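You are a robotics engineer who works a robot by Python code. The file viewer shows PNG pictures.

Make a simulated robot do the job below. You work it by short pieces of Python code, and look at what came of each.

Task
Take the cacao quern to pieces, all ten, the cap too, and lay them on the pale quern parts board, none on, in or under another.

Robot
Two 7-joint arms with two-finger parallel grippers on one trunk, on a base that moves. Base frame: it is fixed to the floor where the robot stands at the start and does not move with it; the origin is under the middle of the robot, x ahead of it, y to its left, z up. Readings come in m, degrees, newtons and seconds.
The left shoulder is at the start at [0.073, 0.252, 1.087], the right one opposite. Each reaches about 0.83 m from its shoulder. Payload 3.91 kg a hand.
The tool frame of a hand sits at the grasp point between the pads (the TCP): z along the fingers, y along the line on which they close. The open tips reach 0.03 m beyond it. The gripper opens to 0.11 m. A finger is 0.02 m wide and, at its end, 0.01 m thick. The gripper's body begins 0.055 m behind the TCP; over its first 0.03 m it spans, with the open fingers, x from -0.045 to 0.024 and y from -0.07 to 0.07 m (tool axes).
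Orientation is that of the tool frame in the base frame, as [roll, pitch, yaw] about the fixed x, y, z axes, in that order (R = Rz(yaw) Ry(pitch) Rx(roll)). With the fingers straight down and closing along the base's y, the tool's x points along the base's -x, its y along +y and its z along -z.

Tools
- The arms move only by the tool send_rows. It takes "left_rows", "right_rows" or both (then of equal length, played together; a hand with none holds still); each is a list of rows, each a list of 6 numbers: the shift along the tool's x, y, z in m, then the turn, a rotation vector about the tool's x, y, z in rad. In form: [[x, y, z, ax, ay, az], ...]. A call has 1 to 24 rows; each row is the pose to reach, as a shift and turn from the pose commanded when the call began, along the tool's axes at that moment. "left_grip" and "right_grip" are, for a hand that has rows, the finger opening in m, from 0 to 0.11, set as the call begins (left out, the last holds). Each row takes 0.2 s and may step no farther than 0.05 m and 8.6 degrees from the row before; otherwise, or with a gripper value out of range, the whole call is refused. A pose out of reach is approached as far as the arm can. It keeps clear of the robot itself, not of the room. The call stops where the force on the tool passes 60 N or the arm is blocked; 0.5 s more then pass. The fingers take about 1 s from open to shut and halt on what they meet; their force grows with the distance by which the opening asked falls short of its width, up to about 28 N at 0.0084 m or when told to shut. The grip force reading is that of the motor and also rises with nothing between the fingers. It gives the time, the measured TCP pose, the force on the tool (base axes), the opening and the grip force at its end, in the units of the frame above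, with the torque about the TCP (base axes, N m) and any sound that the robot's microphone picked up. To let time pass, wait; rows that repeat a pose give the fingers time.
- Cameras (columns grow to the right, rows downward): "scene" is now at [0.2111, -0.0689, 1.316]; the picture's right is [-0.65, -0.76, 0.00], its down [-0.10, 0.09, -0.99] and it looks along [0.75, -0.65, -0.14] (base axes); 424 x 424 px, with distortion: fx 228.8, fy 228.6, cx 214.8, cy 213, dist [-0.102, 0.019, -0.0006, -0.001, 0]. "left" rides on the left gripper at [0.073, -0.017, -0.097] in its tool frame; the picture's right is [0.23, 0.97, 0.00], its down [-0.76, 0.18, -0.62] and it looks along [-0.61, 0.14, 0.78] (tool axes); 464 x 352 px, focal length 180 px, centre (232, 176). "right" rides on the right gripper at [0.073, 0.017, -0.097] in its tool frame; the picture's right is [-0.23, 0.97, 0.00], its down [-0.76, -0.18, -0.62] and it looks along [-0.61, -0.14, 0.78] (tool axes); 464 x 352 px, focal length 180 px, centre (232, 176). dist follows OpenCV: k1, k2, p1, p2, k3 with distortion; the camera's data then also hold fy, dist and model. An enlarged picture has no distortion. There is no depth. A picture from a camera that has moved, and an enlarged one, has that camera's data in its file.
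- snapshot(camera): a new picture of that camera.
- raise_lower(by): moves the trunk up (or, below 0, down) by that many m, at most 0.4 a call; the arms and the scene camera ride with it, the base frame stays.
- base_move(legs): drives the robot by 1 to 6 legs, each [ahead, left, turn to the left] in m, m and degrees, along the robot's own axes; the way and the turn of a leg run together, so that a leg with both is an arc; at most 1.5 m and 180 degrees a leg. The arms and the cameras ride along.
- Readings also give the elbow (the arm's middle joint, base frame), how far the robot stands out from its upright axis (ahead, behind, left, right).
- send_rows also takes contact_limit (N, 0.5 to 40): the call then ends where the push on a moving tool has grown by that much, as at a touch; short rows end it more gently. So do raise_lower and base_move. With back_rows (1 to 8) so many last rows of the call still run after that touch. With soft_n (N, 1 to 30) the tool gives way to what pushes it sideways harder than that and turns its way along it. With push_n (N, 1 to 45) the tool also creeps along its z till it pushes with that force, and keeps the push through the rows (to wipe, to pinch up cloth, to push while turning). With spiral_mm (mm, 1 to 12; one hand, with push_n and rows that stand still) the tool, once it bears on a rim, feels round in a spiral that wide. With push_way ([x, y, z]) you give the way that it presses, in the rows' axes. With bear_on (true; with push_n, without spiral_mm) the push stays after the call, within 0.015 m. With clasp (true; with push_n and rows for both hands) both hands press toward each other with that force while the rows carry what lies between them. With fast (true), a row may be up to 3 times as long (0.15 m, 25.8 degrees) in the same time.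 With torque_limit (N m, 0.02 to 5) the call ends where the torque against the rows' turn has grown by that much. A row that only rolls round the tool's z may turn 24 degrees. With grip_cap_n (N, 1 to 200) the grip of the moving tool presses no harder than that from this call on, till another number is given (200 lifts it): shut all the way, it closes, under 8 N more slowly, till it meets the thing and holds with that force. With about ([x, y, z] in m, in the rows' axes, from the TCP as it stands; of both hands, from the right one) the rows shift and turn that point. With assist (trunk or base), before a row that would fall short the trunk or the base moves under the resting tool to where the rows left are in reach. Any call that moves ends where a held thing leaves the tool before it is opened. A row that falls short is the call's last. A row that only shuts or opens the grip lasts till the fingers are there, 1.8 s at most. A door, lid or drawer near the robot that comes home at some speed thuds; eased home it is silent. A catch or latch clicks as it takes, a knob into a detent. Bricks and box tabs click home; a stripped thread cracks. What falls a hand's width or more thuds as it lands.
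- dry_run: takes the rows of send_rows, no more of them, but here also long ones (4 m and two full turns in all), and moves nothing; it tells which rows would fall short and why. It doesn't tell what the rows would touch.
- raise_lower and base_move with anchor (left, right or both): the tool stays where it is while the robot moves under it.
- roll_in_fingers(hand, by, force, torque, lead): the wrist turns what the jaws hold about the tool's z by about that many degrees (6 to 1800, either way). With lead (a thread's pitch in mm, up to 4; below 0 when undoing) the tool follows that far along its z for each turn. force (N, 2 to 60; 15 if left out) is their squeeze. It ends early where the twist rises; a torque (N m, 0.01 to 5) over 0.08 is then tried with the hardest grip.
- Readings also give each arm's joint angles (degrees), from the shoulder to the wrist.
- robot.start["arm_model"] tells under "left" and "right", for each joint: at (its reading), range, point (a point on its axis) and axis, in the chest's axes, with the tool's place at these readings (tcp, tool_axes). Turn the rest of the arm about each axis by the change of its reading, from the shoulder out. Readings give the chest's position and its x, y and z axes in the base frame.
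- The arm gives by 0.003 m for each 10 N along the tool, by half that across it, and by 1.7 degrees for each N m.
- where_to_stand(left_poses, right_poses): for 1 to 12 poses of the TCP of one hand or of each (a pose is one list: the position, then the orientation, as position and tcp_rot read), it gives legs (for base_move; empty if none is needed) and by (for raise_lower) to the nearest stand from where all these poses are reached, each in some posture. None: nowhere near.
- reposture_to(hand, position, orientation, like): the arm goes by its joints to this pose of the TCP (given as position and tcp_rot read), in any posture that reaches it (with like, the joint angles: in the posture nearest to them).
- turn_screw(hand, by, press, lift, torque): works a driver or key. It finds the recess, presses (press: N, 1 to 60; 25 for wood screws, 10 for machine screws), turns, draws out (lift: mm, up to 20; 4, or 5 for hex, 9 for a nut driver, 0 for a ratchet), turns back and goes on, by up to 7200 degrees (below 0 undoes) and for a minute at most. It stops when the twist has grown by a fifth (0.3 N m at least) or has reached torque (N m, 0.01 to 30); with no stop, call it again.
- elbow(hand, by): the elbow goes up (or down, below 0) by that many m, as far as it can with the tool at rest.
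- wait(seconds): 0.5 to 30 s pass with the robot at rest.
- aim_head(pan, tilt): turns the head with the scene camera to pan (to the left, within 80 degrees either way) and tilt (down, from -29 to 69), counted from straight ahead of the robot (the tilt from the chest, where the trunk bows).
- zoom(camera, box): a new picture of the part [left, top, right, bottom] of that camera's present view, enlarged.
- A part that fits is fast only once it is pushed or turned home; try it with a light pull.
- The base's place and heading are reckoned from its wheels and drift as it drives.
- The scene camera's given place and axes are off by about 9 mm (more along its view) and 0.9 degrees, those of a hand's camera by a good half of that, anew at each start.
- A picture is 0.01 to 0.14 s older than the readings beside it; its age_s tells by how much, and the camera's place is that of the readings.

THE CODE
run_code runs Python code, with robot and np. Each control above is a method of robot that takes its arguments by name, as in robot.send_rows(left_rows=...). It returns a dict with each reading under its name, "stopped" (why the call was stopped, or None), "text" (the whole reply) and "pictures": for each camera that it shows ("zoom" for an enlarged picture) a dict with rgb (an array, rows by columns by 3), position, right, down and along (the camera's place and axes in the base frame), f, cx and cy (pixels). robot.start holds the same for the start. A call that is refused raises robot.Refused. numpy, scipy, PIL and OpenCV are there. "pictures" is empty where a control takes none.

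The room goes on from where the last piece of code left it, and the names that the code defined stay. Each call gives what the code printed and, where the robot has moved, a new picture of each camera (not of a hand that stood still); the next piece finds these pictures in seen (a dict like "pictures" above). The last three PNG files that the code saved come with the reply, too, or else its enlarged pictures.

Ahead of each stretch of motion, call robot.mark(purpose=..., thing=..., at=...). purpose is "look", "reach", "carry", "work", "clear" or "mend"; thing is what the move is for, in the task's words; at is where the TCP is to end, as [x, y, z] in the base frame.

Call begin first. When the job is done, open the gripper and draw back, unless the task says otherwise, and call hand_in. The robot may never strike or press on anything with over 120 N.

Request:
begin()

```text
The code runs in /workdir/runs/start0.
time_s: 0.0
left_position: [0.4355, 0.3446, 1.2403]
left_tcp_rot: [-180.0, 0.1, -179.9]
left_force: [-0.2, -0.2, 0.5]
left_moment: [0.03, -0.01, 0.0]
left_grip_width: 0.1098
left_grasp_force: 0.0
left_joint angles: [3.2, 131.4, 60.9, 86.5, -52.3, 113.1, -144.7]
left_elbow: [0.1956, 0.4843, 1.2921]
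right_position: [0.2687, -0.3936, 1.2466]
right_tcp_rot: [180.0, 0.0, -179.9]
right_force: [0.3, -0.2, 0.2]
right_moment: [0.0, -0.01, -0.01]
right_grip_width: 0.1101
right_grasp_force: 0.0
right_joint angles: [50.7, 124.9, 23.6, 108.1, 141.0, -115.1, 31.4]
right_elbow: [0.0293, -0.5182, 1.2861]
trunk travel left (down, up): [-0.351, 0.163]
robot x, y, heading: [-0.0027, 0.0025, 0.1]
stands out: [0.487, 0.306, 0.562, 0.598]
chest position: [0.056, 0.0005, 1.0972]
chest axes: [[0.8602, 0.0, -0.5099], [0.0, 1.0, 0.0], [0.5099, 0.0, 0.8602]]
head pan, tilt: [-40.9, 7.9]
at 0 s; pictures: scene, right, left
```

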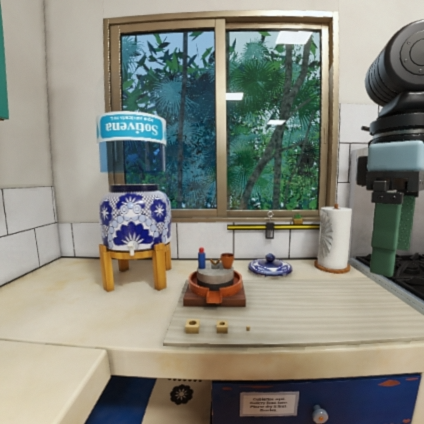

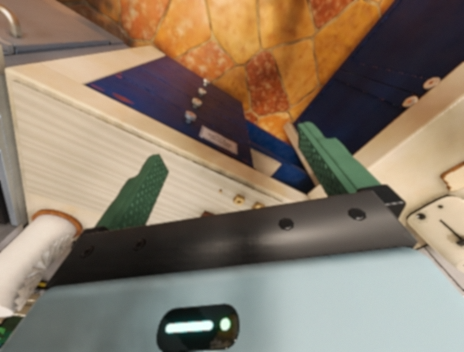

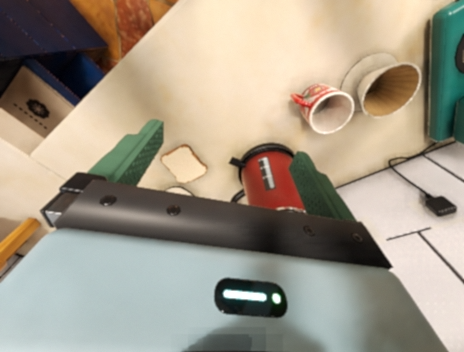

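```python
print(robot.start.keys())
print(robot.start["arm_model"])
for k,v in robot.start['pictures'].items():
    print(k,{a:b for a,b in v.items() if a!='rgb'})
z=robot.zoom(camera="scene",box=[175,235,255,315])
z2=robot.zoom(camera="scene",box=[150,230,300,380])
z3=robot.zoom(camera="scene",box=[230,375,310,424])
print(z['text'])
```

```text
dict_keys(['stopped', 'text', 'time_s', 'left_position', 'left_tcp_rot', 'left_force', 'left_moment', 'left_grip_width', 'left_grasp_force', 'left_joint angles', 'left_elbow', 'right_position', 'right_tcp_rot', 'right_force', 'right_moment', 'right_grip_width', 'right_grasp_force', 'right_joint angles', 'right_elbow', 'trunk travel left (down, up)', 'robot x, y, heading', 'stands out', 'chest position', 'chest axes', 'head pan, tilt', 'pictures', 'arm_model'])
{'left': {'at': [3.15, 131.35, 60.91, 86.54, -52.25, 113.05, -144.7], 'range': [[-66.0, 170.0], [-23.0, 147.0], [-147.0, 147.0], [2.0, 144.0], [-164.0, 164.0], [-115.0, 115.0], [-172.0, 172.0]], 'point': [[0.02, 0.182, 0.0], [0.02, 0.252, 0.0], [0.0164, 0.3269, 0.0659], [0.0214, 0.4845, 0.24], [0.0634, 0.4558, 0.3293], [0.1566, 0.3449, 0.4798], [0.1847, 0.3449, 0.4325]], 'axis': [[0.0, -1.0, 0.0], [0.9985, 0.0, 0.055], [0.0363, -0.7507, -0.6597], [0.8926, 0.3212, -0.3164], [-0.4464, 0.531, -0.7203], [0.4963, 0.8167, 0.2945], [-0.5104, 0.0001, 0.86]], 'slides': [False, False, False, False, False, False, False], 'tcp': [0.2536, 0.3449, 0.3164], 'tool_axes': [[-0.86, -0.001, -0.5104], [-0.0008, 1.0, -0.0006], [0.5104, -0.0001, -0.86]]}, 'right': {'at': [50.7, 124.88, 23.6, 108.07, 141.03, -115.14, 31.43], 'range': [[-66.0, 170.0], [-23.0, 147.0], [-147.0, 147.0], [2.0, 144.0], [-164.0, 164.0], [-115.0, 115.0], [-172.0, 172.0]], 'point': [[0.02, -0.182, 0.0], [0.02, -0.252, 0.0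], [-0.0242, -0.3339, 0.0362], [-0.1175, -0.5181, 0.1481], [-0.0831, -0.493, 0.2416], [0.0104, -0.3944, 0.4003], [0.0384, -0.3944, 0.353]], 'axis': [[0.0, -1.0, 0.0], [-0.6334, 0.0, -0.7738], [-0.4425, -0.8204, 0.3622], [-0.8353, 0.524, 0.1663], [0.4473, 0.4721, 0.7596], [0.4485, -0.8532, 0.2662], [0.5104, 0.0, -0.8599]], 'slides': [False, False, False, False, False, False, False], 'tcp': [0.1073, -0.3944, 0.2369], 'tool_axes': [[-0.8599, -0.0001, -0.5104], [-0.0001, 1.0, 0.0], [0.5104, 0.0, -0.8599]]}}
scene {'position': array([ 0.2111, -0.0689,  1.316 ]), 'right': array([-0.6546, -0.756 ,  0.    ]), 'down': array([-0.1045,  0.0905, -0.9904]), 'along': array([ 0.7487, -0.6483, -0.1382]), 'f': 228.8, 'cx': 214.8, 'cy': 213.0, 'fy': 228.6, 'dist': array([-0.102 ,  0.019 , -0.0006, -0.001 ,  0.    ]), 'model': 'radial', 'age_s': 0.04}
right {'position': array([ 0.1969, -0.3763,  1.3435]), 'right': array([ 2.270e-01,  9.739e-01, -4.000e-04]), 'down': array([ 0.7612, -0.1772,  0.6239]), 'along': array([ 0.6076, -0.142 , -0.7815]), 'f': 180.5, 'cx': 232.0, 'cy': 176.0, 'age_s': 0.045}
left {'position': array([0.3629, 0.3277, 1.3395]), 'right': array([-0.2289,  0.9734, -0.0011]), 'down': array([0.7612, 0.1797, 0.6231]), 'along': array([ 0.6068,  0.1418, -0.7821]), 'f': 180.5, 'cx': 232.0, 'cy': 176.0, 'age_s': 0.026}
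5.13 times; it has an f, cx and cy of its own
at 0 s; pictures: 002_zoom.png, 003_zoom.png, 004_zoom.png
```

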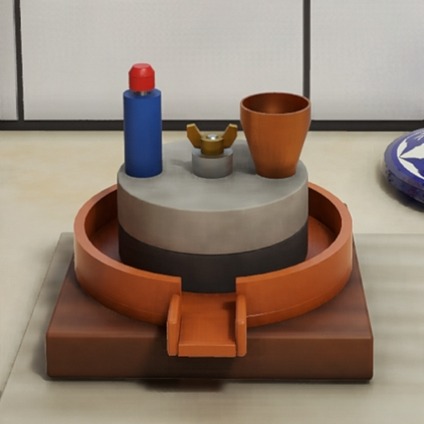

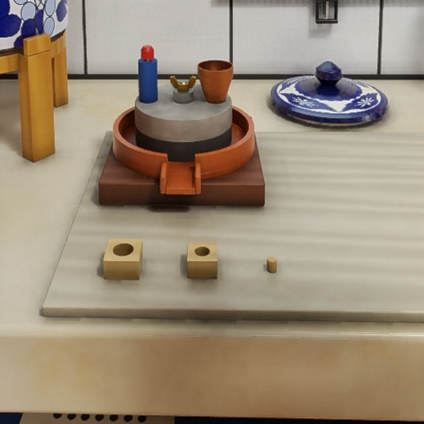

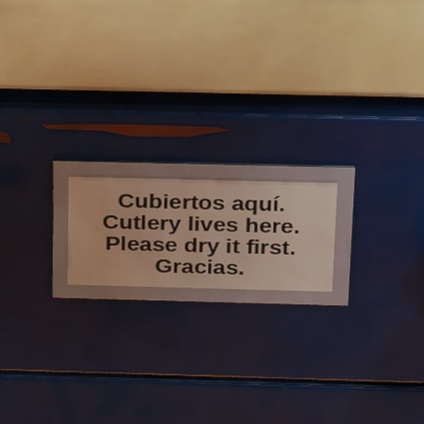

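```python
from PIL import Image
def save(p,name,scale=2):
    im=Image.fromarray(p['rgb']); im=im.resize((im.width*scale,im.height*scale),Image.LANCZOS); im.save(name)
z=robot.zoom(camera="scene",box=[190,243,240,293]); save(z['pictures']['zoom'],'a.png')
z=robot.zoom(camera="scene",box=[180,300,255,350]); save(z['pictures']['zoom'],'b.png')
z=robot.zoom(camera="scene",box=[140,160,424,424]); save(z['pictures']['zoom'],'c.png')
print({a:b for a,b in z['pictures']['zoom'].items() if a!='rgb'})
```

```text
{'position': array([ 0.2111, -0.0689,  1.316 ]), 'right': array([-0.6546, -0.756 ,  0.    ]), 'down': array([-0.1045,  0.0905, -0.9904]), 'along': array([ 0.7487, -0.6483, -0.1382]), 'f': 298.2, 'cx': 107.1, 'cy': 99.3, 'age_s': 0.04}
at 0 s; pictures: a.png, b.png, c.png
```

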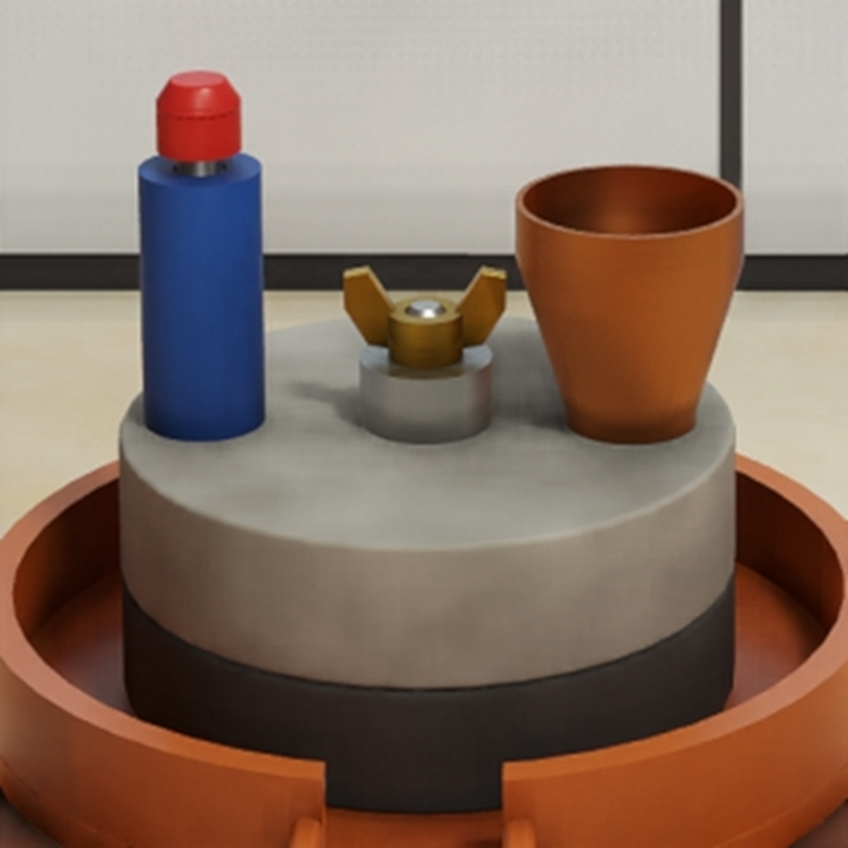

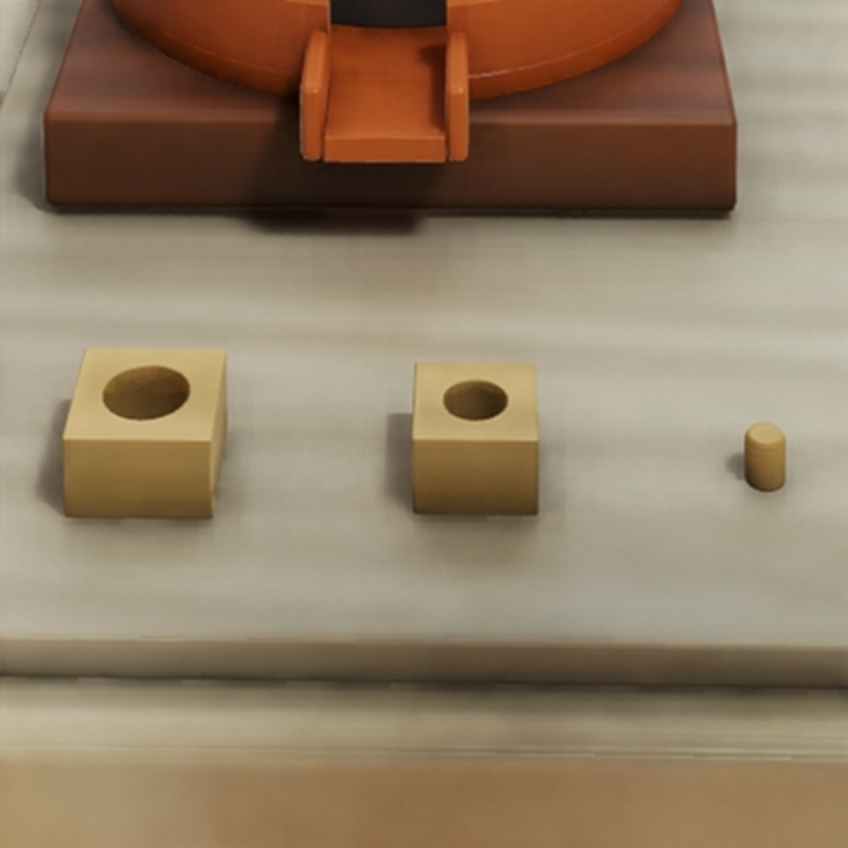

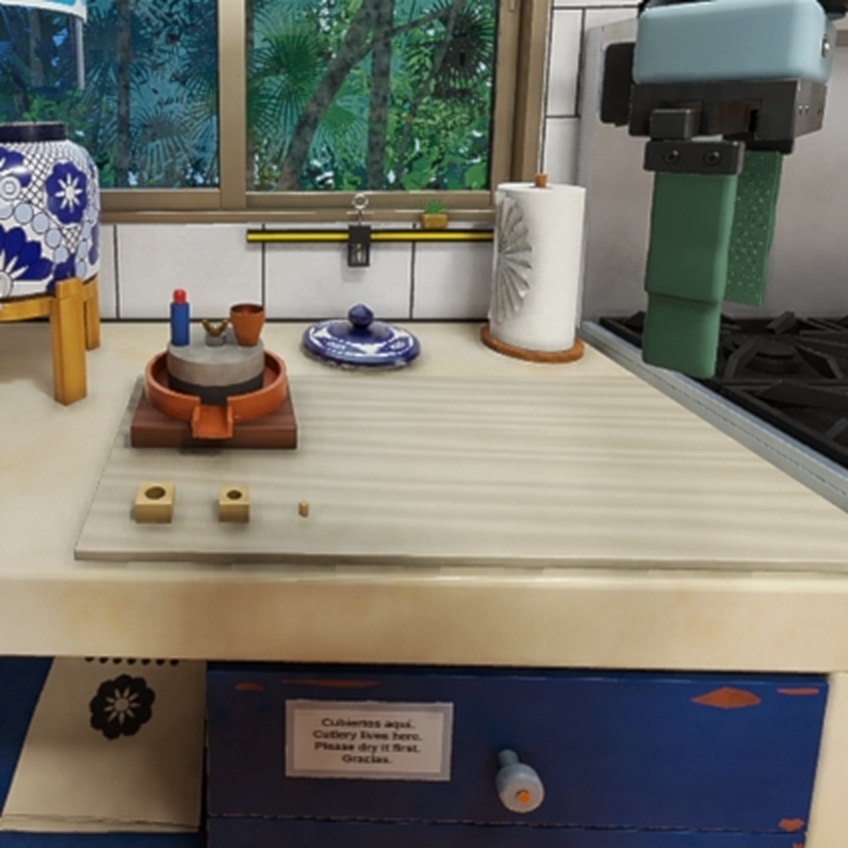

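```python
import cv2
from scipy.spatial.transform import Rotation as Rot
np.set_printoptions(precision=4,suppress=True)
def ray(p,u,v):
    if 'dist' in p and p.get('dist') is not None:
        K=np.array([[p['f'],0,p['cx']],[0,p.get('fy',p['f']),p['cy']],[0,0,1]])
        x,y=cv2.undistortPoints(np.array([[[u,v]]],float),K,np.array(p['dist']))[0,0]
    else:
        x=(u-p['cx'])/p['f']; y=(v-p['cy'])/p.get('fy',p['f'])
    d=np.array(p['along'])+x*np.array(p['right'])+y*np.array(p['down'])
    return np.array(p['position']),d/np.linalg.norm(d)
def onz(p,u,v,z):
    o,d=ray(p,u,v); return o+d*(z-o[2])/d[2]
def tri(*rs):
    A=np.zeros((3,3));b=np.zeros(3)
    for o,d in rs:
        M=np.eye(3)-np.outer(d,d);A+=M;b+=M@o
    X=np.linalg.solve(A,b)
    return X,[float(np.linalg.norm(np.cross(X-o,d))) for o,d in rs]
def proj(p,X):
    d=np.array(X)-p['position']; zz=d@p['along']; x=d@p['right']/zz; y=d@p['down']/zz
    if 'dist' in p and p.get('dist') is not None:
        k1,k2,p1,p2,k3=p['dist']; r2=x*x+y*y; s=1+k1*r2+k2*r2*r2
        x,y=x*s+2*p1*x*y+p2*(r2+2*x*x), y*s+p1*(r2+2*y*y)+2*p2*x*y
    return np.array([p['cx']+p['f']*x,p['cy']+p.get('fy',p['f'])*y])
zb=robot.zoom(camera="scene",box=[180,300,255,350])['pictures']['zoom']
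zr=robot.zoom(camera="right",box=[195,160,285,230])['pictures']['zoom']; save(zr,'a.png')
zr2=robot.zoom(camera="right",box=[0,0,464,352])['pictures']['zoom']; save(zr2,'b.png')
print(zr['rgb'].shape, zr2['rgb'].shape)
```

```text
(352, 464, 3) (352, 464, 3)
at 0 s; pictures: a.png, b.png
```

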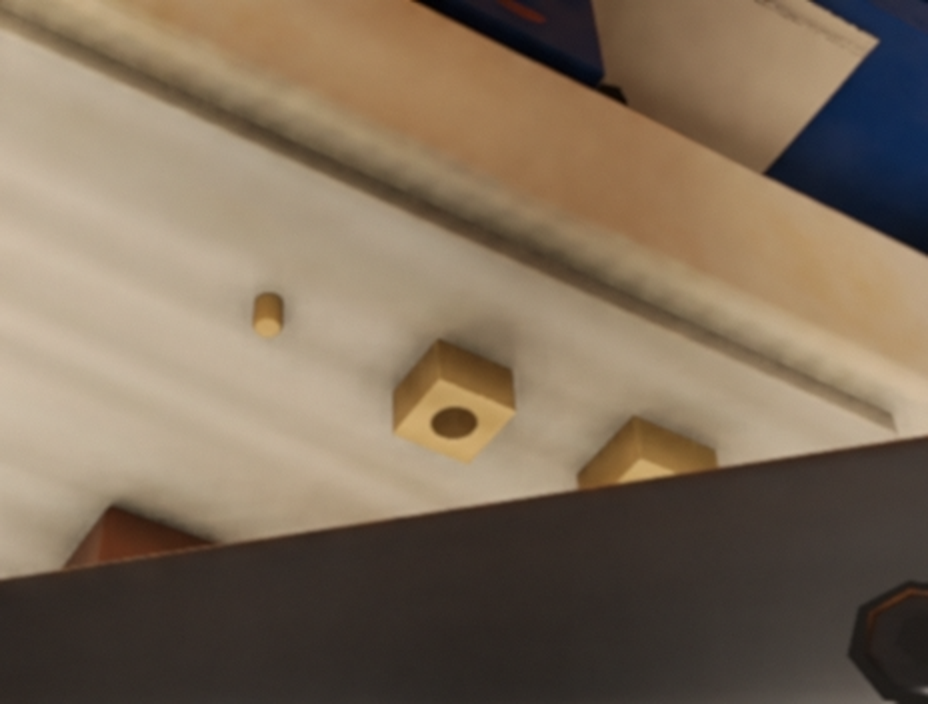

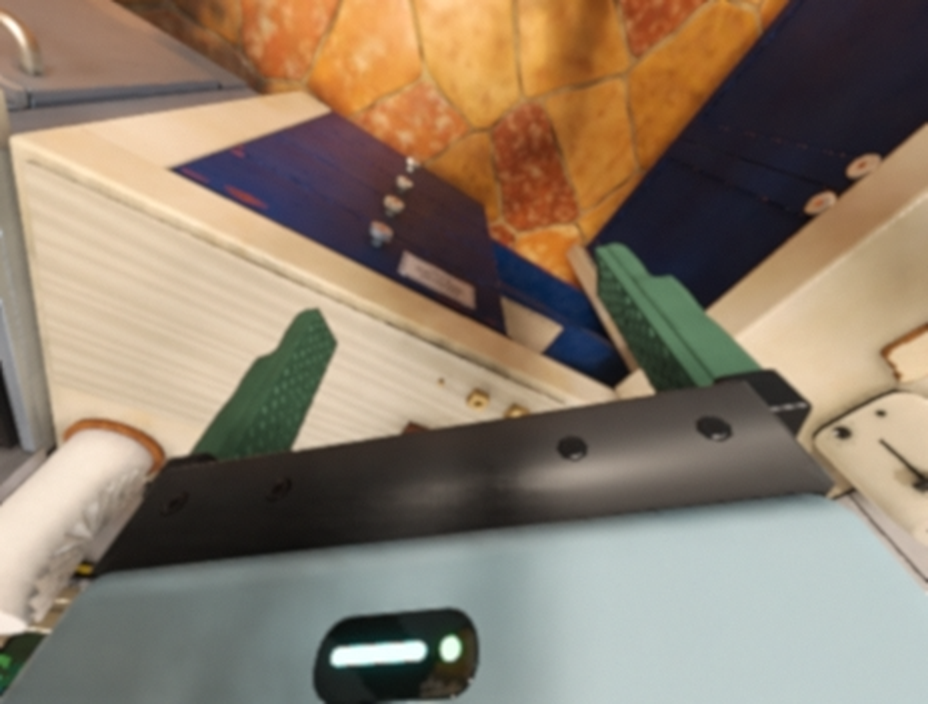

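```python
h=lambda p,u,v,s=2: ray(p,(u+.5)/s-.5,(v+.5)/s-.5)
print('pin top',tri(h(zb,765,433),h(zr,268,326)))
print('hole small',tri(h(zb,476,400),h(zr,454,422)))
print('blk FR top',tri(h(zb,538,439),h(zr,441,378)))
print('blk FR bot',tri(h(zb,538,514),h(zr,441,340)))
print('base FR bot',tri(h(zb,735,211),h(zr,113,505)))
zc=robot.zoom(camera="scene",box=[140,160,424,424])['pictures']['zoom']
za=robot.zoom(camera="scene",box=[190,243,240,293])['pictures']['zoom']
print('board FL',tri(h(zc,76,553),h(zr,891,416)))
save(zc,'c.png')
```

```text
pin top (array([ 0.5739, -0.5022,  0.928 ]), [0.0017757763105982892, 0.0017757763105983682])
hole small (array([ 0.6248, -0.4532,  0.9327]), [0.001975806912787139, 0.0019758069127873584])
blk FR top (array([ 0.6026, -0.4528,  0.9341]), [0.001944013446999014, 0.0019440134469993122])
blk FR bot (array([ 0.6027, -0.4526,  0.9155]), [0.002838677929154536, 0.0028386779291545735])
base FR bot (array([ 0.6518, -0.5803,  0.9207]), [0.0016831988219073528, 0.0016831988219073565])
board FL (array([ 0.693 , -0.3092,  0.8998]), [0.0006210394629405185, 0.000621039462940478])
at 0 s; pictures: c.png
```

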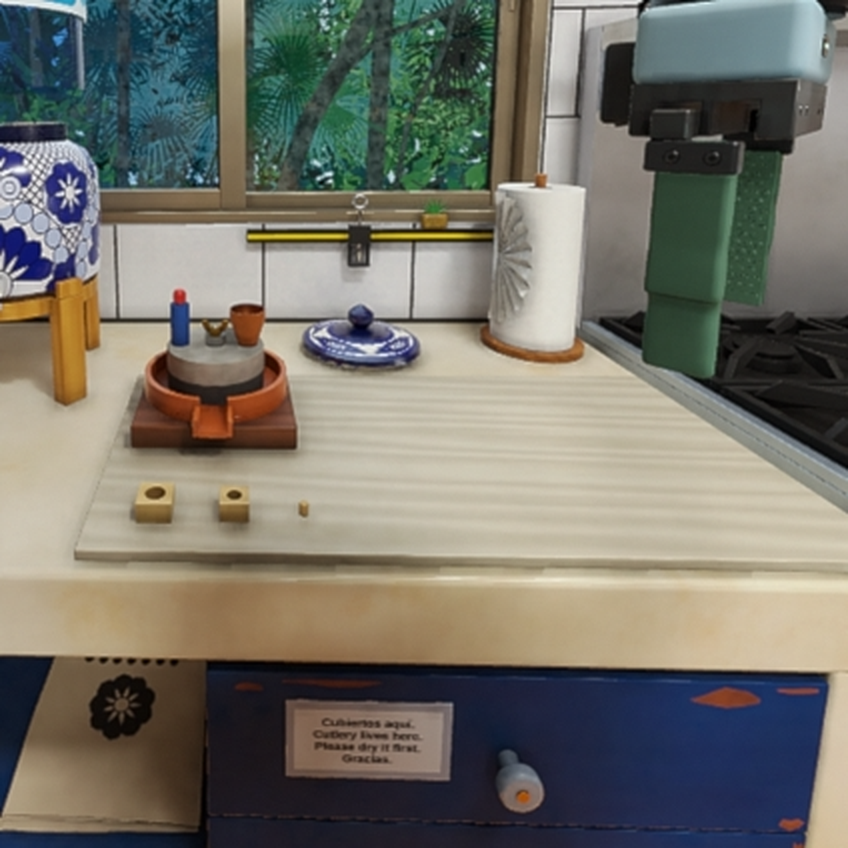

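```python
def hz(p,u,v,z,s=2):
    o,d=h(p,u,v,s); return o+d*(z-o[2])/d[2]
ZB=0.912
zq=robot.zoom(camera="scene",box=[175,235,255,315])['pictures']['zoom']
pts={'FL':hz(zc,76,553,ZB),'Fr':hz(zc,845,564,ZB),'BL':hz(zc,141,377,ZB),'BR':hz(zc,637,377,ZB),'R2':hz(zc,846,512,ZB),
'baseFL':hz(zb,46,208,ZB),'baseFR':hz(zb,735,211,ZB),'blk1':hz(zb,64,517,ZB),'blk1r':hz(zb,213,517,ZB),'blk2':hz(zb,413,514,ZB),'blk2r':hz(zb,538,514,ZB),'pin':hz(zb,765,483,ZB),
'lid':hz(zc,362,368,0.904),'towel':hz(zc,533,362,0.904),'leg':hz(zc,70,403,0.904)}
for k,v in pts.items(): print(k,v)
e=pts['Fr']-pts['FL']; print(np.degrees(np.arctan2(e[1],e[0])))
e=pts['baseFR']-pts['baseFL']; print(np.degrees(np.arctan2(e[1],e[0])),np.linalg.norm(e))
S=robot.start['pictures']['scene']
for n,(u,v) in {'corner':(107,348),'leftcounter':(0,339),'edgeR':(423,341),'edge':(200,350)}.items(): print(n,onz(S,u,v,0.904))
R0=robot.start['pictures']['right']
for n,(u,v) in {'cornerR':(10,142),'inner':(616,388),'edge2':(927,150),'edge3':(760,300)}.items(): print(n,hz(zr2,u,v,0.904))
L0=robot.start['pictures']['left']
for n,(u,v) in {'a':(180,0),'b':(100,80),'c':(10,165)}.items(): print(n,onz(L0,u,v,0.904))
```

```text
FL [ 0.678 -0.302  0.912]
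Fr [ 0.2073 -0.8246  0.912 ]
BL [ 0.955  -0.5607  0.912 ]
BR [ 0.4478 -1.1465  0.912 ]
R2 [ 0.2117 -0.9294  0.912 ]
baseFL [ 0.7928 -0.4378  0.912 ]
baseFR [ 0.659 -0.59   0.912]
blk1 [ 0.6761 -0.3671  0.912 ]
blk1r [ 0.6527 -0.3942  0.912 ]
blk2 [ 0.6219 -0.4313  0.912 ]
blk2r [ 0.6022 -0.4541  0.912 ]
pin [ 0.5738 -0.5041  0.912 ]
lid [ 0.7596 -0.8654  0.904 ]
towel [ 0.5849 -1.1042  0.904 ]
leg [ 0.9644 -0.4439  0.904 ]
-132.0121608485362
-131.33902775120762 0.20263391316453983
corner [ 0.7592 -0.1851  0.904 ]
leftcounter [0.9634 0.0421 0.904 ]
edgeR [ 0.2176 -0.8068  0.904 ]
edge [ 0.6079 -0.3642  0.904 ]
cornerR [ 0.15   -0.8619  0.904 ]
inner [ 0.6714 -0.2242  0.904 ]
edge2 [0.3799 0.0916 0.904 ]
edge3 [ 0.5408 -0.0333  0.904 ]
a [0.3411 0.2293 0.904 ]
b [0.5075 0.0672 0.904 ]
c [ 0.8108 -0.2395  0.904 ]
at 0 s; pictures: 013_zoom.png
```

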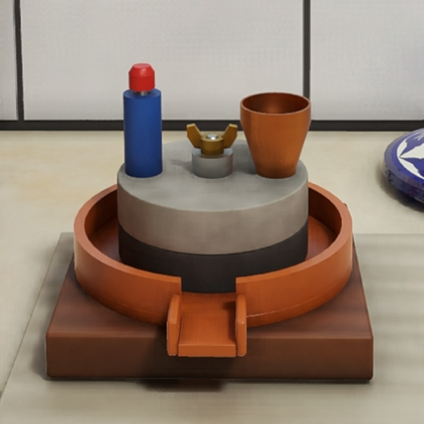

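```python
TH=np.radians(-41.5)
A=np.array([np.cos(TH),np.sin(TH),0]); Lf=np.array([-np.sin(TH),np.cos(TH),0]); UP=np.array([0,0,1.])
def W(a,l,z): return a*A+l*Lf+z*UP
def C(X): return np.array([X@A,X@Lf,X[2]])
for k,v in pts.items(): print(k,C(v))
# heights on the plane through the quern's axis
def ona(p,u,v,a,s=2):
    o,d=h(p,u,v,s); return C(o+d*(a-o@A)/(d@A))
aq=C(pts['baseFL'])[0]+0.101
print('aq',aq)
for n,(u,v) in {'capTop':(198,79),'capL':(156,110),'capR':(241,110),'capBot':(156,150),'slvTopL':(138,170),'slvTopR':(262,170),'slvBotL':(146,424),'slvBotR':(265,422),
  'stoneL':(120,435),'stoneR':(736,430),'spacerL':(360,422),'spacerR':(492,422),'spacerTop':(360,358),'nutL':(389,312),'nutR':(462,312),'wingL':(344,272),'wingR':(507,272),
  'hopL':(516,200),'hopR':(745,200),'hopBotL':(568,424),'hopBotR':(696,424),'seamL':(122,570),'botL':(127,690)}.items(): print(n,ona(za,u,v,aq))
for n,(u,v) in {'trayL':(74,222),'trayR':(353,222),'trayInL':(84,222)}.items(): print(n,ona(zq,u,v,aq,1))
print('basetop',ona(zb,46,122,aq-0.101))
def Rdown(yaw,tilt=0,side=0):
    # yaw: heading of -x tool in the counter frame (deg); tilt: fingers lean forward
    return Rot.from_euler('z',np.degrees(TH)+yaw,degrees=True)*Rot.from_euler('y',-tilt,degrees=True)*Rot.from_euler('x',side,degrees=True)*Rot.from_euler('xyz',[180,0,180],degrees=True)
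def pose(X,R): return list(map(float,X))+list(map(float,R.as_euler('xyz',degrees=True)))
r=robot.where_to_stand(left_poses=[pose(W(aq,0.17,0.99),Rdown(-90)),pose(W(0.85,-0.05,0.95),Rdown(-90))],right_poses=[pose(W(aq,0.14,1.08),Rdown(0)),pose(W(aq,0.02,0.99),Rdown(90)),pose(W(0.85,-0.4,0.95),Rdown(0))])
print(r['text'])
```

```text
FL [0.7079 0.2231 0.912 ]
Fr [ 0.7016 -0.4802  0.912 ]
BL [1.0868 0.2128 0.912 ]
BR [ 1.095 -0.562  0.912]
R2 [ 0.7744 -0.5558  0.912 ]
baseFL [0.8839 0.1974 0.912 ]
baseFR [ 0.8845 -0.0052  0.912 ]
blk1 [0.7496 0.1731 0.912 ]
blk1r [0.75   0.1372 0.912 ]
blk2 [0.7516 0.0891 0.912 ]
blk2r [0.7519 0.0589 0.912 ]
pin [0.7638 0.0026 0.912 ]
lid [ 1.1423 -0.1448  0.904 ]
towel [ 1.1697 -0.4395  0.904 ]
leg [1.0164 0.3066 0.904 ]
aq 0.9848884774237484
capTop [0.9849 0.144  1.0829]
capL [0.9849 0.153  1.0761]
capR [0.9849 0.1349 1.0762]
capBot [0.9849 0.1531 1.0673]
slvTopL [0.9849 0.157  1.0628]
slvTopR [0.9849 0.1305 1.0629]
slvBotL [0.9849 0.1558 1.0061]
slvBotR [0.9849 0.1301 1.0067]
stoneL [0.9849 0.1615 1.0036]
stoneR [0.9849 0.0287 1.0053]
spacerL [0.9849 0.1096 1.0068]
spacerR [0.9849 0.0812 1.0069]
spacerTop [0.9849 0.1096 1.0212]
nutL [0.9849 0.1034 1.0315]
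nutR [0.9849 0.0877 1.0315]
wingL [0.9849 0.113  1.0404]
wingR [0.9849 0.0781 1.0405]
hopL [0.9849 0.0762 1.0565]
hopR [0.9849 0.0273 1.0567]
hopBotL [0.9849 0.0648 1.0065]
hopBotR [0.9849 0.0373 1.0066]
seamL [0.9849 0.1614 0.973 ]
botL [0.9849 0.1606 0.9455]
trayL [0.9849 0.1922 0.9697]
trayR [ 0.9849 -0.003   0.9706]
trayInL [0.9849 0.1852 0.9697]
basetop [0.8839 0.1969 0.939 ]
legs: None
by: None
at 0 s; pictures: scene
```

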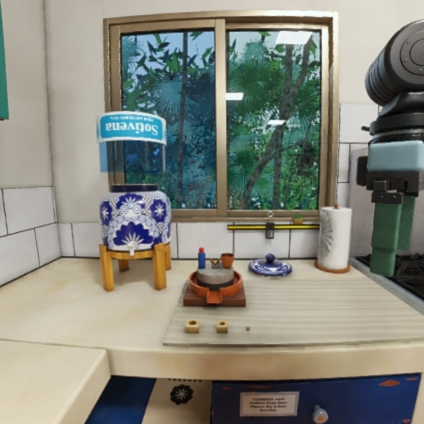

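```python
def wts(L=None,R=None):
    kw={}
    if L: kw['left_poses']=L
    if R: kw['right_poses']=R
    r=robot.where_to_stand(**kw); return r.get('legs'),r.get('by')
print(wts(R=[pose(W(aq,0.14,1.08),Rdown(0))]))
print(wts(R=[pose(W(aq,0.14,1.08),Rdown(0)),pose(W(0.85,-0.4,0.95),Rdown(0))]))
print(wts(R=[pose(W(aq,0.14,1.08),Rdown(30)),pose(W(0.85,-0.4,0.95),Rdown(0))]))
print(wts(L=[pose(W(aq,0.17,0.99),Rdown(-90))],R=[pose(W(aq,0.02,0.99),Rdown(90))]))
print(wts(L=[pose(W(aq,0.17,0.99),Rdown(-90,20))],R=[pose(W(aq,0.02,0.99),Rdown(90,20))]))
print(wts(L=[pose(W(aq,0.17,0.99),Rdown(-90,30))],R=[pose(W(aq,0.02,0.99),Rdown(90,30))]))
print(wts(L=[pose(W(aq,0.14,1.08),Rdown(0))],R=[pose(W(aq,0.05,1.05),Rdown(0))]))
print(wts(L=[pose(W(aq,0.14,1.08),Rdown(0))]))
print(wts(R=[pose(W(aq,0.095,1.03),Rdown(0))]))
```

```text
([[0.3, -0.15, 0.0]], 0.0)
([[0.3, -0.15, 0.0]], 0.0)
([[0.3, -0.15, 0.0]], 0.0)
([[0.3, -0.225, 0.0], [0.0, 0.0, -30.0]], 0.0)
([[0.3, -0.225, 0.0], [0.0, 0.0, -30.0]], 0.0)
([[0.3, -0.225, 0.0], [0.0, 0.0, -30.0]], 0.0)
(None, None)
([[0.3, -0.225, 0.0], [0.0, 0.0, -60.0]], 0.0)
([[0.3, -0.075, 0.0]], 0.0)
at 0 s; pictures: scene
```

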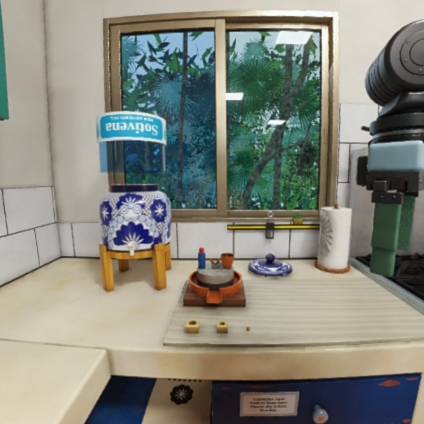

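```python
robot.mark(purpose="look",thing="floor between the robot and the counter",at=list(robot.start['right_position']))
r=robot.aim_head(pan=-20,tilt=62)
print(r['text'])
```

```text
time_s: 1.6
left_position: [0.4355, 0.3446, 1.2403]
left_tcp_rot: [-180.0, 0.1, -179.9]
left_force: [0.3, 0.4, 0.6]
left_moment: [0.0, 0.02, 0.02]
left_grip_width: 0.1098
left_grasp_force: 0.0
left_joint angles: [3.2, 131.4, 60.9, 86.5, -52.3, 113.1, -144.7]
left_elbow: [0.1989, 0.4813, 1.2921]
right_position: [0.2687, -0.3936, 1.2466]
right_tcp_rot: [180.0, 0.0, -179.9]
right_force: [-0.1, 0.5, 0.4]
right_moment: [0.0, 0.0, 0.01]
right_grip_width: 0.1101
right_grasp_force: 0.1
right_joint angles: [50.7, 124.9, 23.6, 108.1, 141.0, -115.1, 31.4]
right_elbow: [0.0293, -0.5182, 1.2861]
trunk travel left (down, up): [-0.351, 0.163]
robot x, y, heading: [-0.0027, 0.0025, 0.1]
stands out: [0.487, 0.306, 0.562, 0.598]
chest position: [0.056, 0.0005, 1.0972]
chest axes: [[0.8602, 0.0, -0.5099], [0.0, 1.0, 0.0], [0.5099, 0.0, 0.8602]]
head pan, tilt: [-20.0, 62.0]
at 2 s; pictures: scene
```

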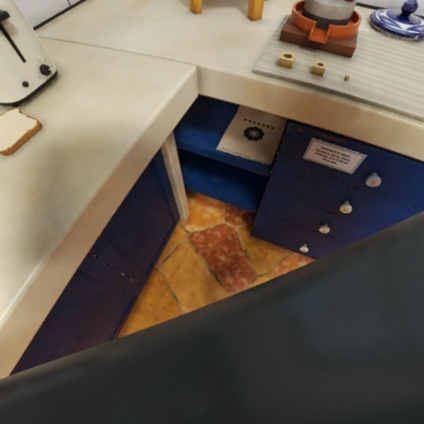

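```python
S1=seen['scene']
for n,(u,v) in {'inner':(196,66),'le1':(100,185),'le2':(10,325),'fe':(420,122),'boardFL':(253,70)}.items(): print(n,C(onz(S1,u,v,0.904)))
for n,(u,v) in {'drawerbot':(250,233),'db2':(315,259),'leftcab':(178,222),'lc2':(118,335)}.items(): print(n,C(onz(S1,u,v,0.0)),C(onz(S1,u,v,0.1)))
for n,(a_,b_) in {'k1':((373,181),(379,235)),'k2':((345,208),(392,204)),'k4':((303,249),(411,164))}.items():
    X,e=tri(ray(S1,*a_),h(zr2,*b_)); print(n,C(X),e)
AM=robot.start['arm_model']
def fk(side,q,chest):
    m=AM[side]; cp,cR=chest
    Rm=np.eye(3); t=np.zeros(3); P=[]
    for i in range(7):
        p=np.array(m['point'][i]); ax=np.array(m['axis'][i]); ax=ax/np.linalg.norm(ax)
        P.append(cp+cR@(Rm@p+t))
        Ri=Rot.from_rotvec(ax*np.radians(q[i]-m['at'][i])).as_matrix()
        t=t+Rm@(p-Ri@p); Rm=Rm@Ri
    X=cp+cR@(Rm@np.array(m['tcp'])+t); Rt=cR@Rm@np.array(m['tool_axes']).T
    return X,Rt,np.array(P)
def chest_of(r): return np.array(r['chest position']),np.array(r['chest axes']).T
ch=chest_of(r)
for s in ('left','right'):
    X,Rt,P=fk(s,r[s+'_joint angles'],ch); print(X,Rot.from_matrix(Rt).as_euler('xyz',degrees=True),P[3],r[s+'_position'])
ch2=(ch[0],ch[1].T)
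for s in ('left','right'):
    X,Rt,P=fk(s,r[s+'_joint angles'],ch2); print(X,Rot.from_matrix(Rt).as_euler('xyz',degrees=True),P[3],r[s+'_position'])
```

```text
inner [0.7068 0.379  0.904 ]
le1 [0.3013 0.3836 0.904 ]
le2 [0.0581 0.3729 0.904 ]
fe [ 0.7174 -0.1772  0.904 ]
boardFL [0.744  0.2365 0.904 ]
drawerbot [0.723 0.113 0.   ] [0.6774 0.113  0.1   ]
db2 [ 0.7046 -0.2785  0.    ] [ 0.6605 -0.2466  0.1   ]
leftcab [0.6335 0.5338 0.    ] [0.5952 0.4995 0.1   ]
lc2 [-0.0352  0.5444  0.    ] [-0.019   0.5092  0.1   ]
k1 [ 0.6735 -0.1715  0.7233] [0.00096559101477442, 0.0009655910147745945]
k2 [ 0.6743 -0.173   0.5581] [0.005003424381005322, 0.005003424381005338]
k4 [ 0.6948 -0.181   0.0878] [0.0033810542461160894, 0.0033810542461161467]
[0.4354 0.3455 1.2405] [ 179.9165    0.0717 -179.9114] [0.1967 0.4848 1.293 ] [0.4355, 0.3446, 1.2403]
[ 0.2692 -0.3938  1.2462] [-179.9613    0.066  -179.9671] [ 0.0304 -0.5175  1.2846] [0.2687, -0.3936, 1.2466]
[0.1124 0.3455 1.4989] [-179.9212   61.3878 -179.815 ] [-0.0483  0.4848  1.3146] [0.4355, 0.3446, 1.2403]
[ 0.0276 -0.3938  1.3557] [-179.9011   61.3822 -179.9314] [-0.1207 -0.5175  1.1647] [0.2687, -0.3936, 1.2466]
at 2 s; pictures: none, as the robot has not moved
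```

```python
def endof(legs):
    x=np.zeros(3); th=0
    for a_,l_,t_ in legs:
        x=x+np.array([a_*np.cos(th)-l_*np.sin(th),a_*np.sin(th)+l_*np.cos(th),0]); th+=np.radians(t_)
    return C(x)[:2],np.degrees(th-TH)
for a_ in (1.0,1.05,1.1,1.15,1.2,1.3,1.4):
    legs,by=wts(L=[pose(W(a_,0.1,1.0),Rdown(0))],R=[pose(W(a_,-0.2,1.0),Rdown(0))])
    print(a_,legs,by,endof(legs) if legs is not None else None)
```

```text
1.0 None None None
1.05 None None None
1.1 None None None
1.15 None None None
1.2 None None None
1.3 None None None
1.4 None None None
at 2 s; pictures: scene
```

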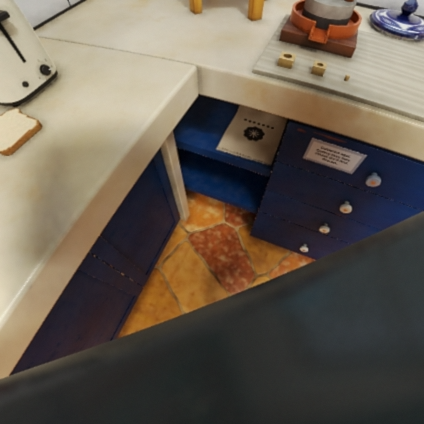

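```python
for l_ in (0.1,-0.3):
  for a_ in (0.9,0.95,1.0,1.05,1.1,1.15,1.2,1.3):
    legs,by=wts(R=[pose(W(a_,l_,1.0),Rdown(0))])
    print(l_,a_,legs,by,endof(legs) if legs is not None else None)
```

```text
0.1 0.9 [[0.225, -0.075, 0.0]] 0.0 (array([0.2182, 0.0929]), np.float64(41.5))
0.1 0.95 [[0.225, -0.15, 0.0]] 0.0 (array([0.2679, 0.0367]), np.float64(41.5))
0.1 1.0 [[0.3, -0.15, 0.0]] 0.0 (array([0.3241, 0.0864]), np.float64(41.5))
0.1 1.05 [[0.3, -0.225, 0.0]] 0.0 (array([0.3738, 0.0303]), np.float64(41.5))
0.1 1.1 [[0.375, -0.15, 0.0]] 0.0 (array([0.3803, 0.1361]), np.float64(41.5))
0.1 1.15 [[0.375, -0.15, 0.0], [0.0, 0.0, 30.0]] 0.0 (array([0.3803, 0.1361]), np.float64(71.5))
0.1 1.2 [[0.375, -0.15, 0.0], [0.0, 0.0, 30.0]] 0.0 (array([0.3803, 0.1361]), np.float64(71.5))
0.1 1.3 None None None
-0.3 0.9 [[0.15, -0.15, 0.0]] 0.0 (array([ 0.2117, -0.013 ]), np.float64(41.5))
-0.3 0.95 [[0.225, -0.15, 0.0]] 0.0 (array([0.2679, 0.0367]), np.float64(41.5))
-0.3 1.0 [[0.225, -0.225, 0.0]] 0.0 (array([ 0.3176, -0.0194]), np.float64(41.5))
-0.3 1.05 [[0.225, -0.3, 0.0]] 0.0 (array([ 0.3673, -0.0756]), np.float64(41.5))
-0.3 1.1 [[0.225, -0.3, 0.0], [0.0, 0.0, 15.0]] 0.0 (array([ 0.3673, -0.0756]), np.float64(56.5))
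-0.3 1.15 [[0.15, -0.375, 0.0], [0.0, 0.0, 15.0]] 0.0 (array([ 0.3608, -0.1815]), np.float64(56.5))
-0.3 1.2 [[0.15, -0.375, 0.0], [0.0, 0.0, 15.0]] 0.0 (array([ 0.3608, -0.1815]), np.float64(56.5))
-0.3 1.3 None None None
at 2 s; pictures: scene
```

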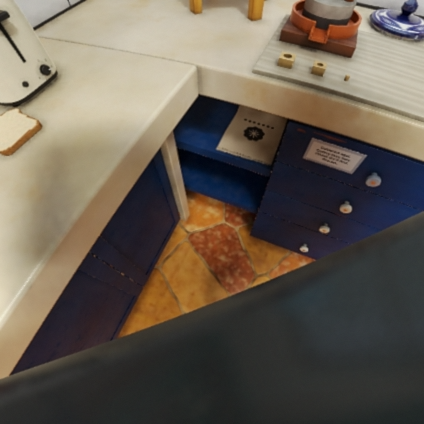

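```python
robot.mark(purpose="reach",thing="cacao quern",at=list(W(0.80,0.345,1.24)))
r=robot.base_move(legs=[[0,0,-41.6],[0.365,0,0]])
print(r['text'])
r=robot.aim_head(pan=0,tilt=42)
print(r['text'])
```

```text
time_s: 6.2
left_position: [0.8288, -0.2769, 1.2409]
left_tcp_rot: [179.9, 0.0, 138.3]
left_force: [0.0, -0.3, 0.0]
left_moment: [-0.03, 0.0, -0.01]
left_grip_width: 0.1098
left_grasp_force: 0.1
left_joint angles: [3.2, 131.4, 60.9, 86.5, -52.3, 113.0, -144.7]
left_elbow: [0.7463, -0.0138, 1.2937]
right_position: [0.213, -0.7181, 1.2459]
right_tcp_rot: [179.9, 0.0, 138.4]
right_force: [-1.2, 0.3, 0.4]
right_moment: [-0.01, 0.01, -0.02]
right_grip_width: 0.1101
right_grasp_force: 0.1
right_joint angles: [50.7, 124.9, 23.6, 108.1, 141.0, -115.1, 31.4]
right_elbow: [-0.0484, -0.653, 1.2841]
trunk travel left (down, up): [-0.351, 0.163]
robot x, y, heading: [0.2713, -0.243, -41.7]
stands out: [0.488, 0.305, 0.562, 0.598]
chest position: [0.3163, -0.2818, 1.0978]
chest axes: [[0.6412, -0.573, -0.5105], [0.6663, 0.7457, 0.0], [0.3806, -0.3401, 0.8599]]
head pan, tilt: [-20.0, 62.0]
time_s: 7.5
left_position: [0.8285, -0.2765, 1.2412]
left_tcp_rot: [179.9, 0.0, 138.3]
left_force: [-0.1, 0.9, -0.2]
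left_moment: [0.0, -0.03, -0.03]
left_grip_width: 0.1098
left_grasp_force: 0.1
left_joint angles: [3.1, 131.4, 60.9, 86.5, -52.3, 113.1, -144.7]
left_elbow: [0.7457, -0.0141, 1.2927]
right_position: [0.2126, -0.7178, 1.2461]
right_tcp_rot: [179.9, 0.0, 138.4]
right_force: [0.4, 0.0, 0.1]
right_moment: [-0.02, 0.0, -0.02]
right_grip_width: 0.1101
right_grasp_force: 0.0
right_joint angles: [50.7, 124.9, 23.6, 108.1, 141.0, -115.1, 31.4]
right_elbow: [-0.0484, -0.653, 1.2841]
trunk travel left (down, up): [-0.351, 0.163]
robot x, y, heading: [0.2715, -0.2432, -41.7]
stands out: [0.487, 0.306, 0.562, 0.598]
chest position: [0.316, -0.2815, 1.0978]
chest axes: [[0.6414, -0.5732, -0.5099], [0.6663, 0.7456, 0.0], [0.3802, -0.3398, 0.8602]]
head pan, tilt: [0.0, 42.0]
at 7 s; pictures: scene, right, left
```

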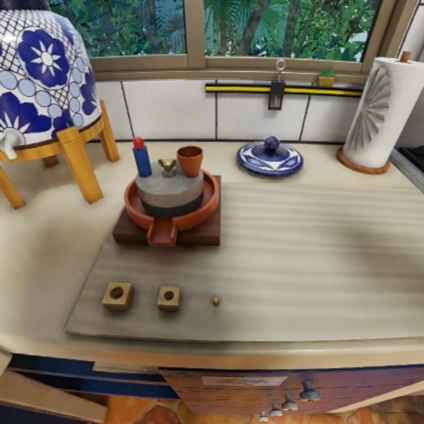

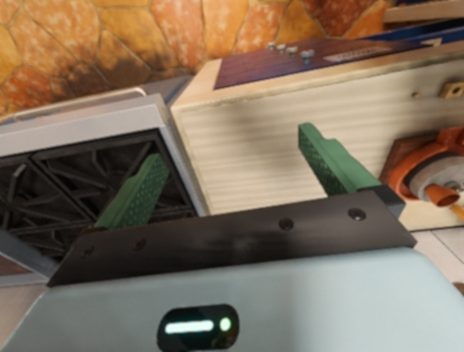

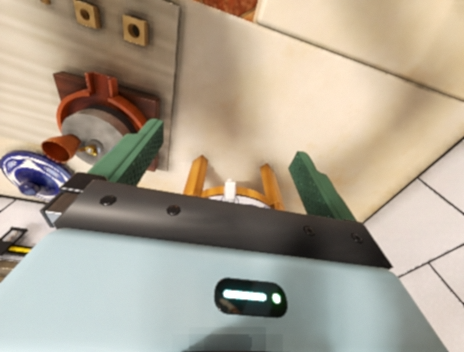

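```python
last=r
def Z(cam,box,name=None,scale=2):
    p=robot.zoom(camera=cam,box=[int(b) for b in box])['pictures']['zoom']
    if name: save(p,name,scale)
    return p
s1=Z('scene',[112,128,232,248],'a.png')
l1=Z('left',[25,65,175,179],'b.png')
r1=Z('right',[332,120,464,220],'c.png')
```

```text
at 7 s; pictures: a.png, b.png, c.png
```

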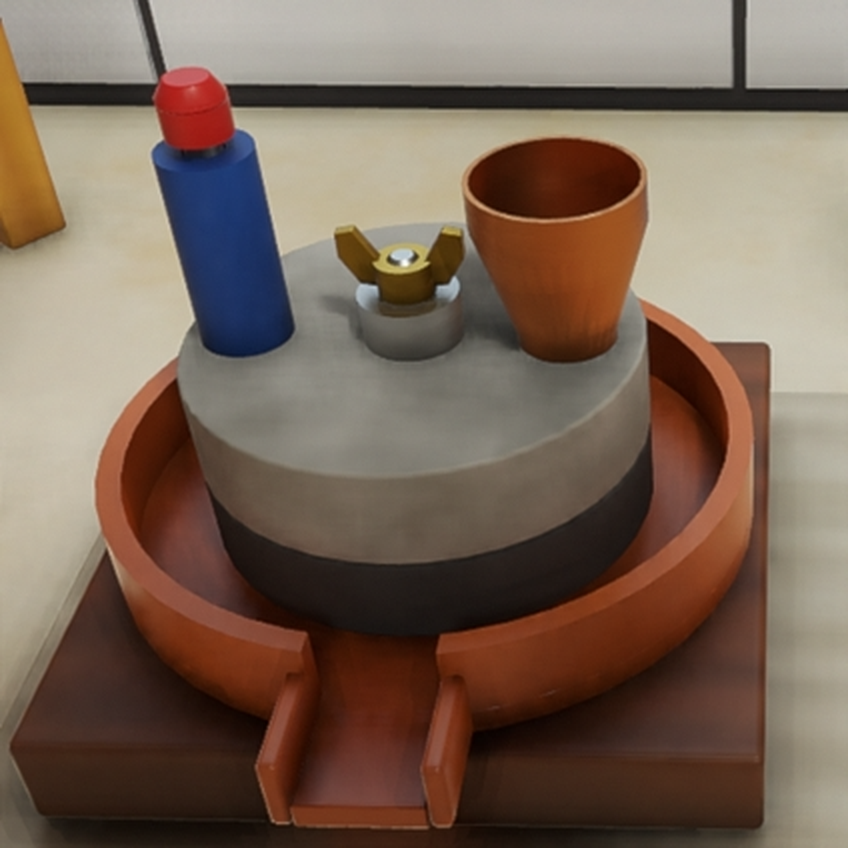

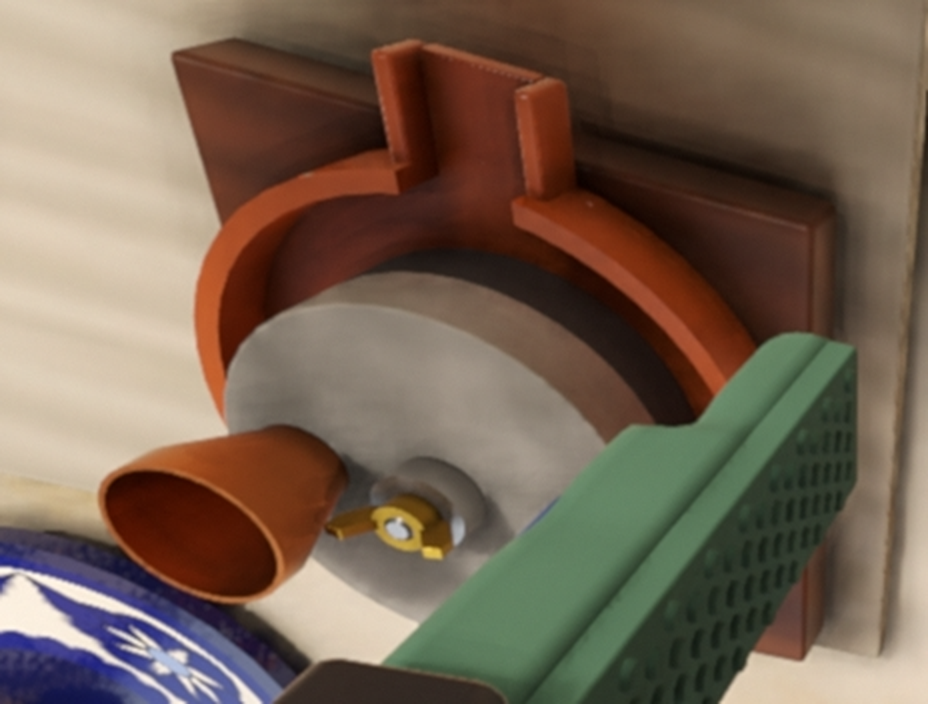

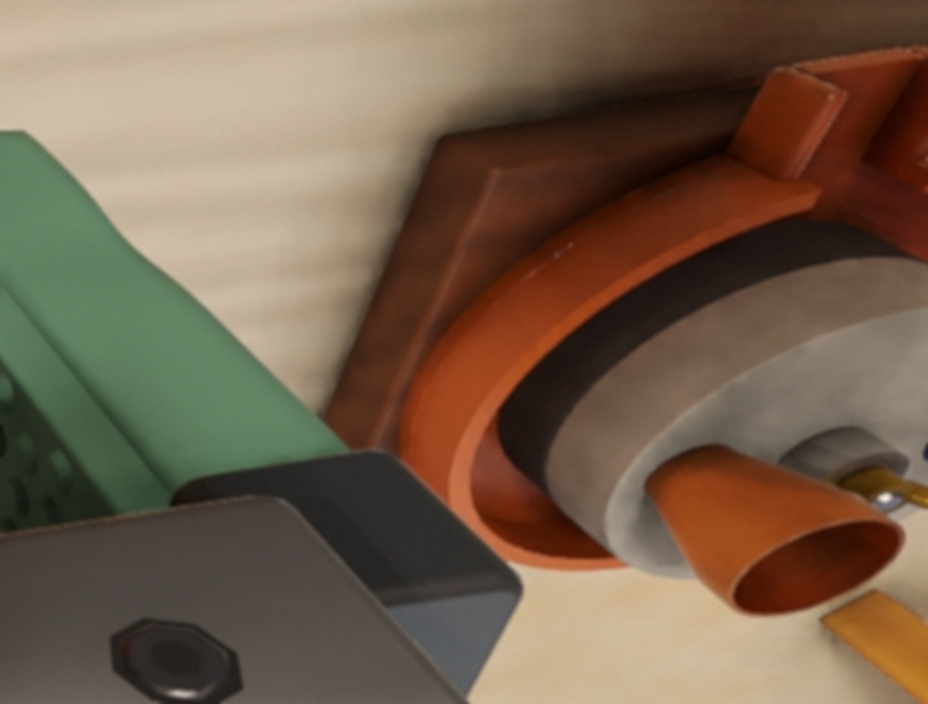

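```python
def T(name,*obs):
    X,e=tri(*[h(*o) for o in obs]); print(name,C(X),np.round(np.array(e)*1000,1)); return X
T('spindle all',(s1,403,255),(l1,397,530),(r1,890,502))
T('spindle LR',(l1,397,530),(r1,890,502))
T('spindle SL',(s1,403,255),(l1,397,530))
T('spindle SR',(s1,403,255),(r1,890,502))
T('baseFRtop',(s1,764,755),(l1,174,54),(r1,497,170))
T('baseFRtop LR',(l1,174,54),(r1,497,170))
T('baseFRbot',(s1,762,826),(l1,236,39),(r1,441,137))
T('baseFRbot LR',(l1,236,39),(r1,441,137))
T('baseFLtop',(s1,11,747),(l1,814,226))
T('hopper',(s1,556,178),(l1,189,530),(r1,818,566))
T('hopper LR',(l1,189,530),(r1,818,566))
T('rimgapR',(s1,438,650),(l1,398,194),(r1,815,208))
T('cap S0S1',(s1,186,75),(za,198,79))
T('spindle S0S1',(s1,403,255),(za,427,307))
print({a:b for a,b in s1.items() if a!='rgb'}, C(s1['position']))
```

```text
spindle all [0.9808 0.0865 1.0276] [7.  4.9 3.3]
spindle LR [0.9804 0.0856 1.0232] [1.8 1.8]
spindle SL [0.9766 0.0886 1.0325] [5.2 5.2]
spindle SR [0.9846 0.0871 1.0279] [4.8 4.8]
baseFRtop [ 0.8778 -0.0097  0.935 ] [6.1 5.5 0.7]
baseFRtop LR [ 0.8766 -0.0075  0.9323] [2.2 2.2]
baseFRbot [ 0.878  -0.0099  0.9067] [5.  5.2 0.6]
baseFRbot LR [ 0.877  -0.008   0.9046] [2.6 2.6]
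baseFLtop [0.8828 0.1933 0.939 ] [1.9 1.9]
hopper [0.9767 0.0425 1.0519] [7.8 5.9 2.9]
hopper LR [0.9761 0.0422 1.0472] [2.2 2.2]
rimgapR [0.8932 0.0738 0.9655] [1.4 2.6 1.5]
cap S0S1 [1.0108 0.1456 1.0748] [0.5 0.5]
spindle S0S1 [1.0064 0.0939 1.023 ] [2.3 2.3]
{'position': array([ 0.4422, -0.3936,  1.2553]), 'right': array([-0.6663, -0.7457,  0.    ]), 'down': array([-0.4991,  0.446 , -0.743 ]), 'along': array([ 0.554 , -0.4951, -0.6693]), 'f': 784.0, 'cx': 363.9, 'cy': 301.1, 'age_s': 0.025} [ 0.592  -0.0018  1.2553]
at 7 s; pictures: none, as the robot has not moved
```

```python
from PIL import ImageDraw
def tcp(r,s): return np.array(r[s+'_position']),Rot.from_euler('xyz',r[s+'_tcp_rot'],degrees=True)
def overlay(p,lines,name,scale=2,pts=()):
    im=Image.fromarray(p['rgb']).resize((p['rgb'].shape[1]*scale,p['rgb'].shape[0]*scale),Image.LANCZOS); d=ImageDraw.Draw(im)
    for ln in lines:
        uv=[tuple((proj(p,X)+.5)*scale-.5) for X in ln]; d.line(uv,fill=(255,0,255),width=1)
    for X in pts:
        u,v=(proj(p,X)+.5)*scale-.5; d.line([(u-5,v),(u+5,v)],fill=(0,255,255)); d.line([(u,v-5),(u,v+5)],fill=(0,255,255))
    if name: im.save(name)
    return im
def fingerlines(r,s):
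    X,R=tcp(r,s); w=r[s+'_grip_width']/2; out=[]
    for sg in (1,-1):
        out.append([X+R.apply(v) for v in [(0.01,sg*w,-0.03),(0.01,sg*w,0.03),(-0.01,sg*w,0.03),(-0.01,sg*w,-0.03)]])
        out.append([X+R.apply(v) for v in [(0.01,sg*w,0.03),(0.01,sg*(w+.01),0.03),(0.01,sg*(w+.01),0.0)]])
        out.append([X+R.apply(v) for v in [(0.01,sg*w,0),(-0.01,sg*w,0)]])
    return out
lfa=Z('left',[85,105,205,196]); lfb=Z('left',[255,135,375,226])
rfa=Z('right',[85,140,205,231]); rfb=Z('right',[270,110,390,201])
overlay(lfa,fingerlines(last,'left'),'a.png'); overlay(lfb,fingerlines(last,'left'),'b.png'); overlay(rfb,fingerlines(last,'right'),'c.png')
```

```text
at 7 s; pictures: a.png, b.png, c.png
```

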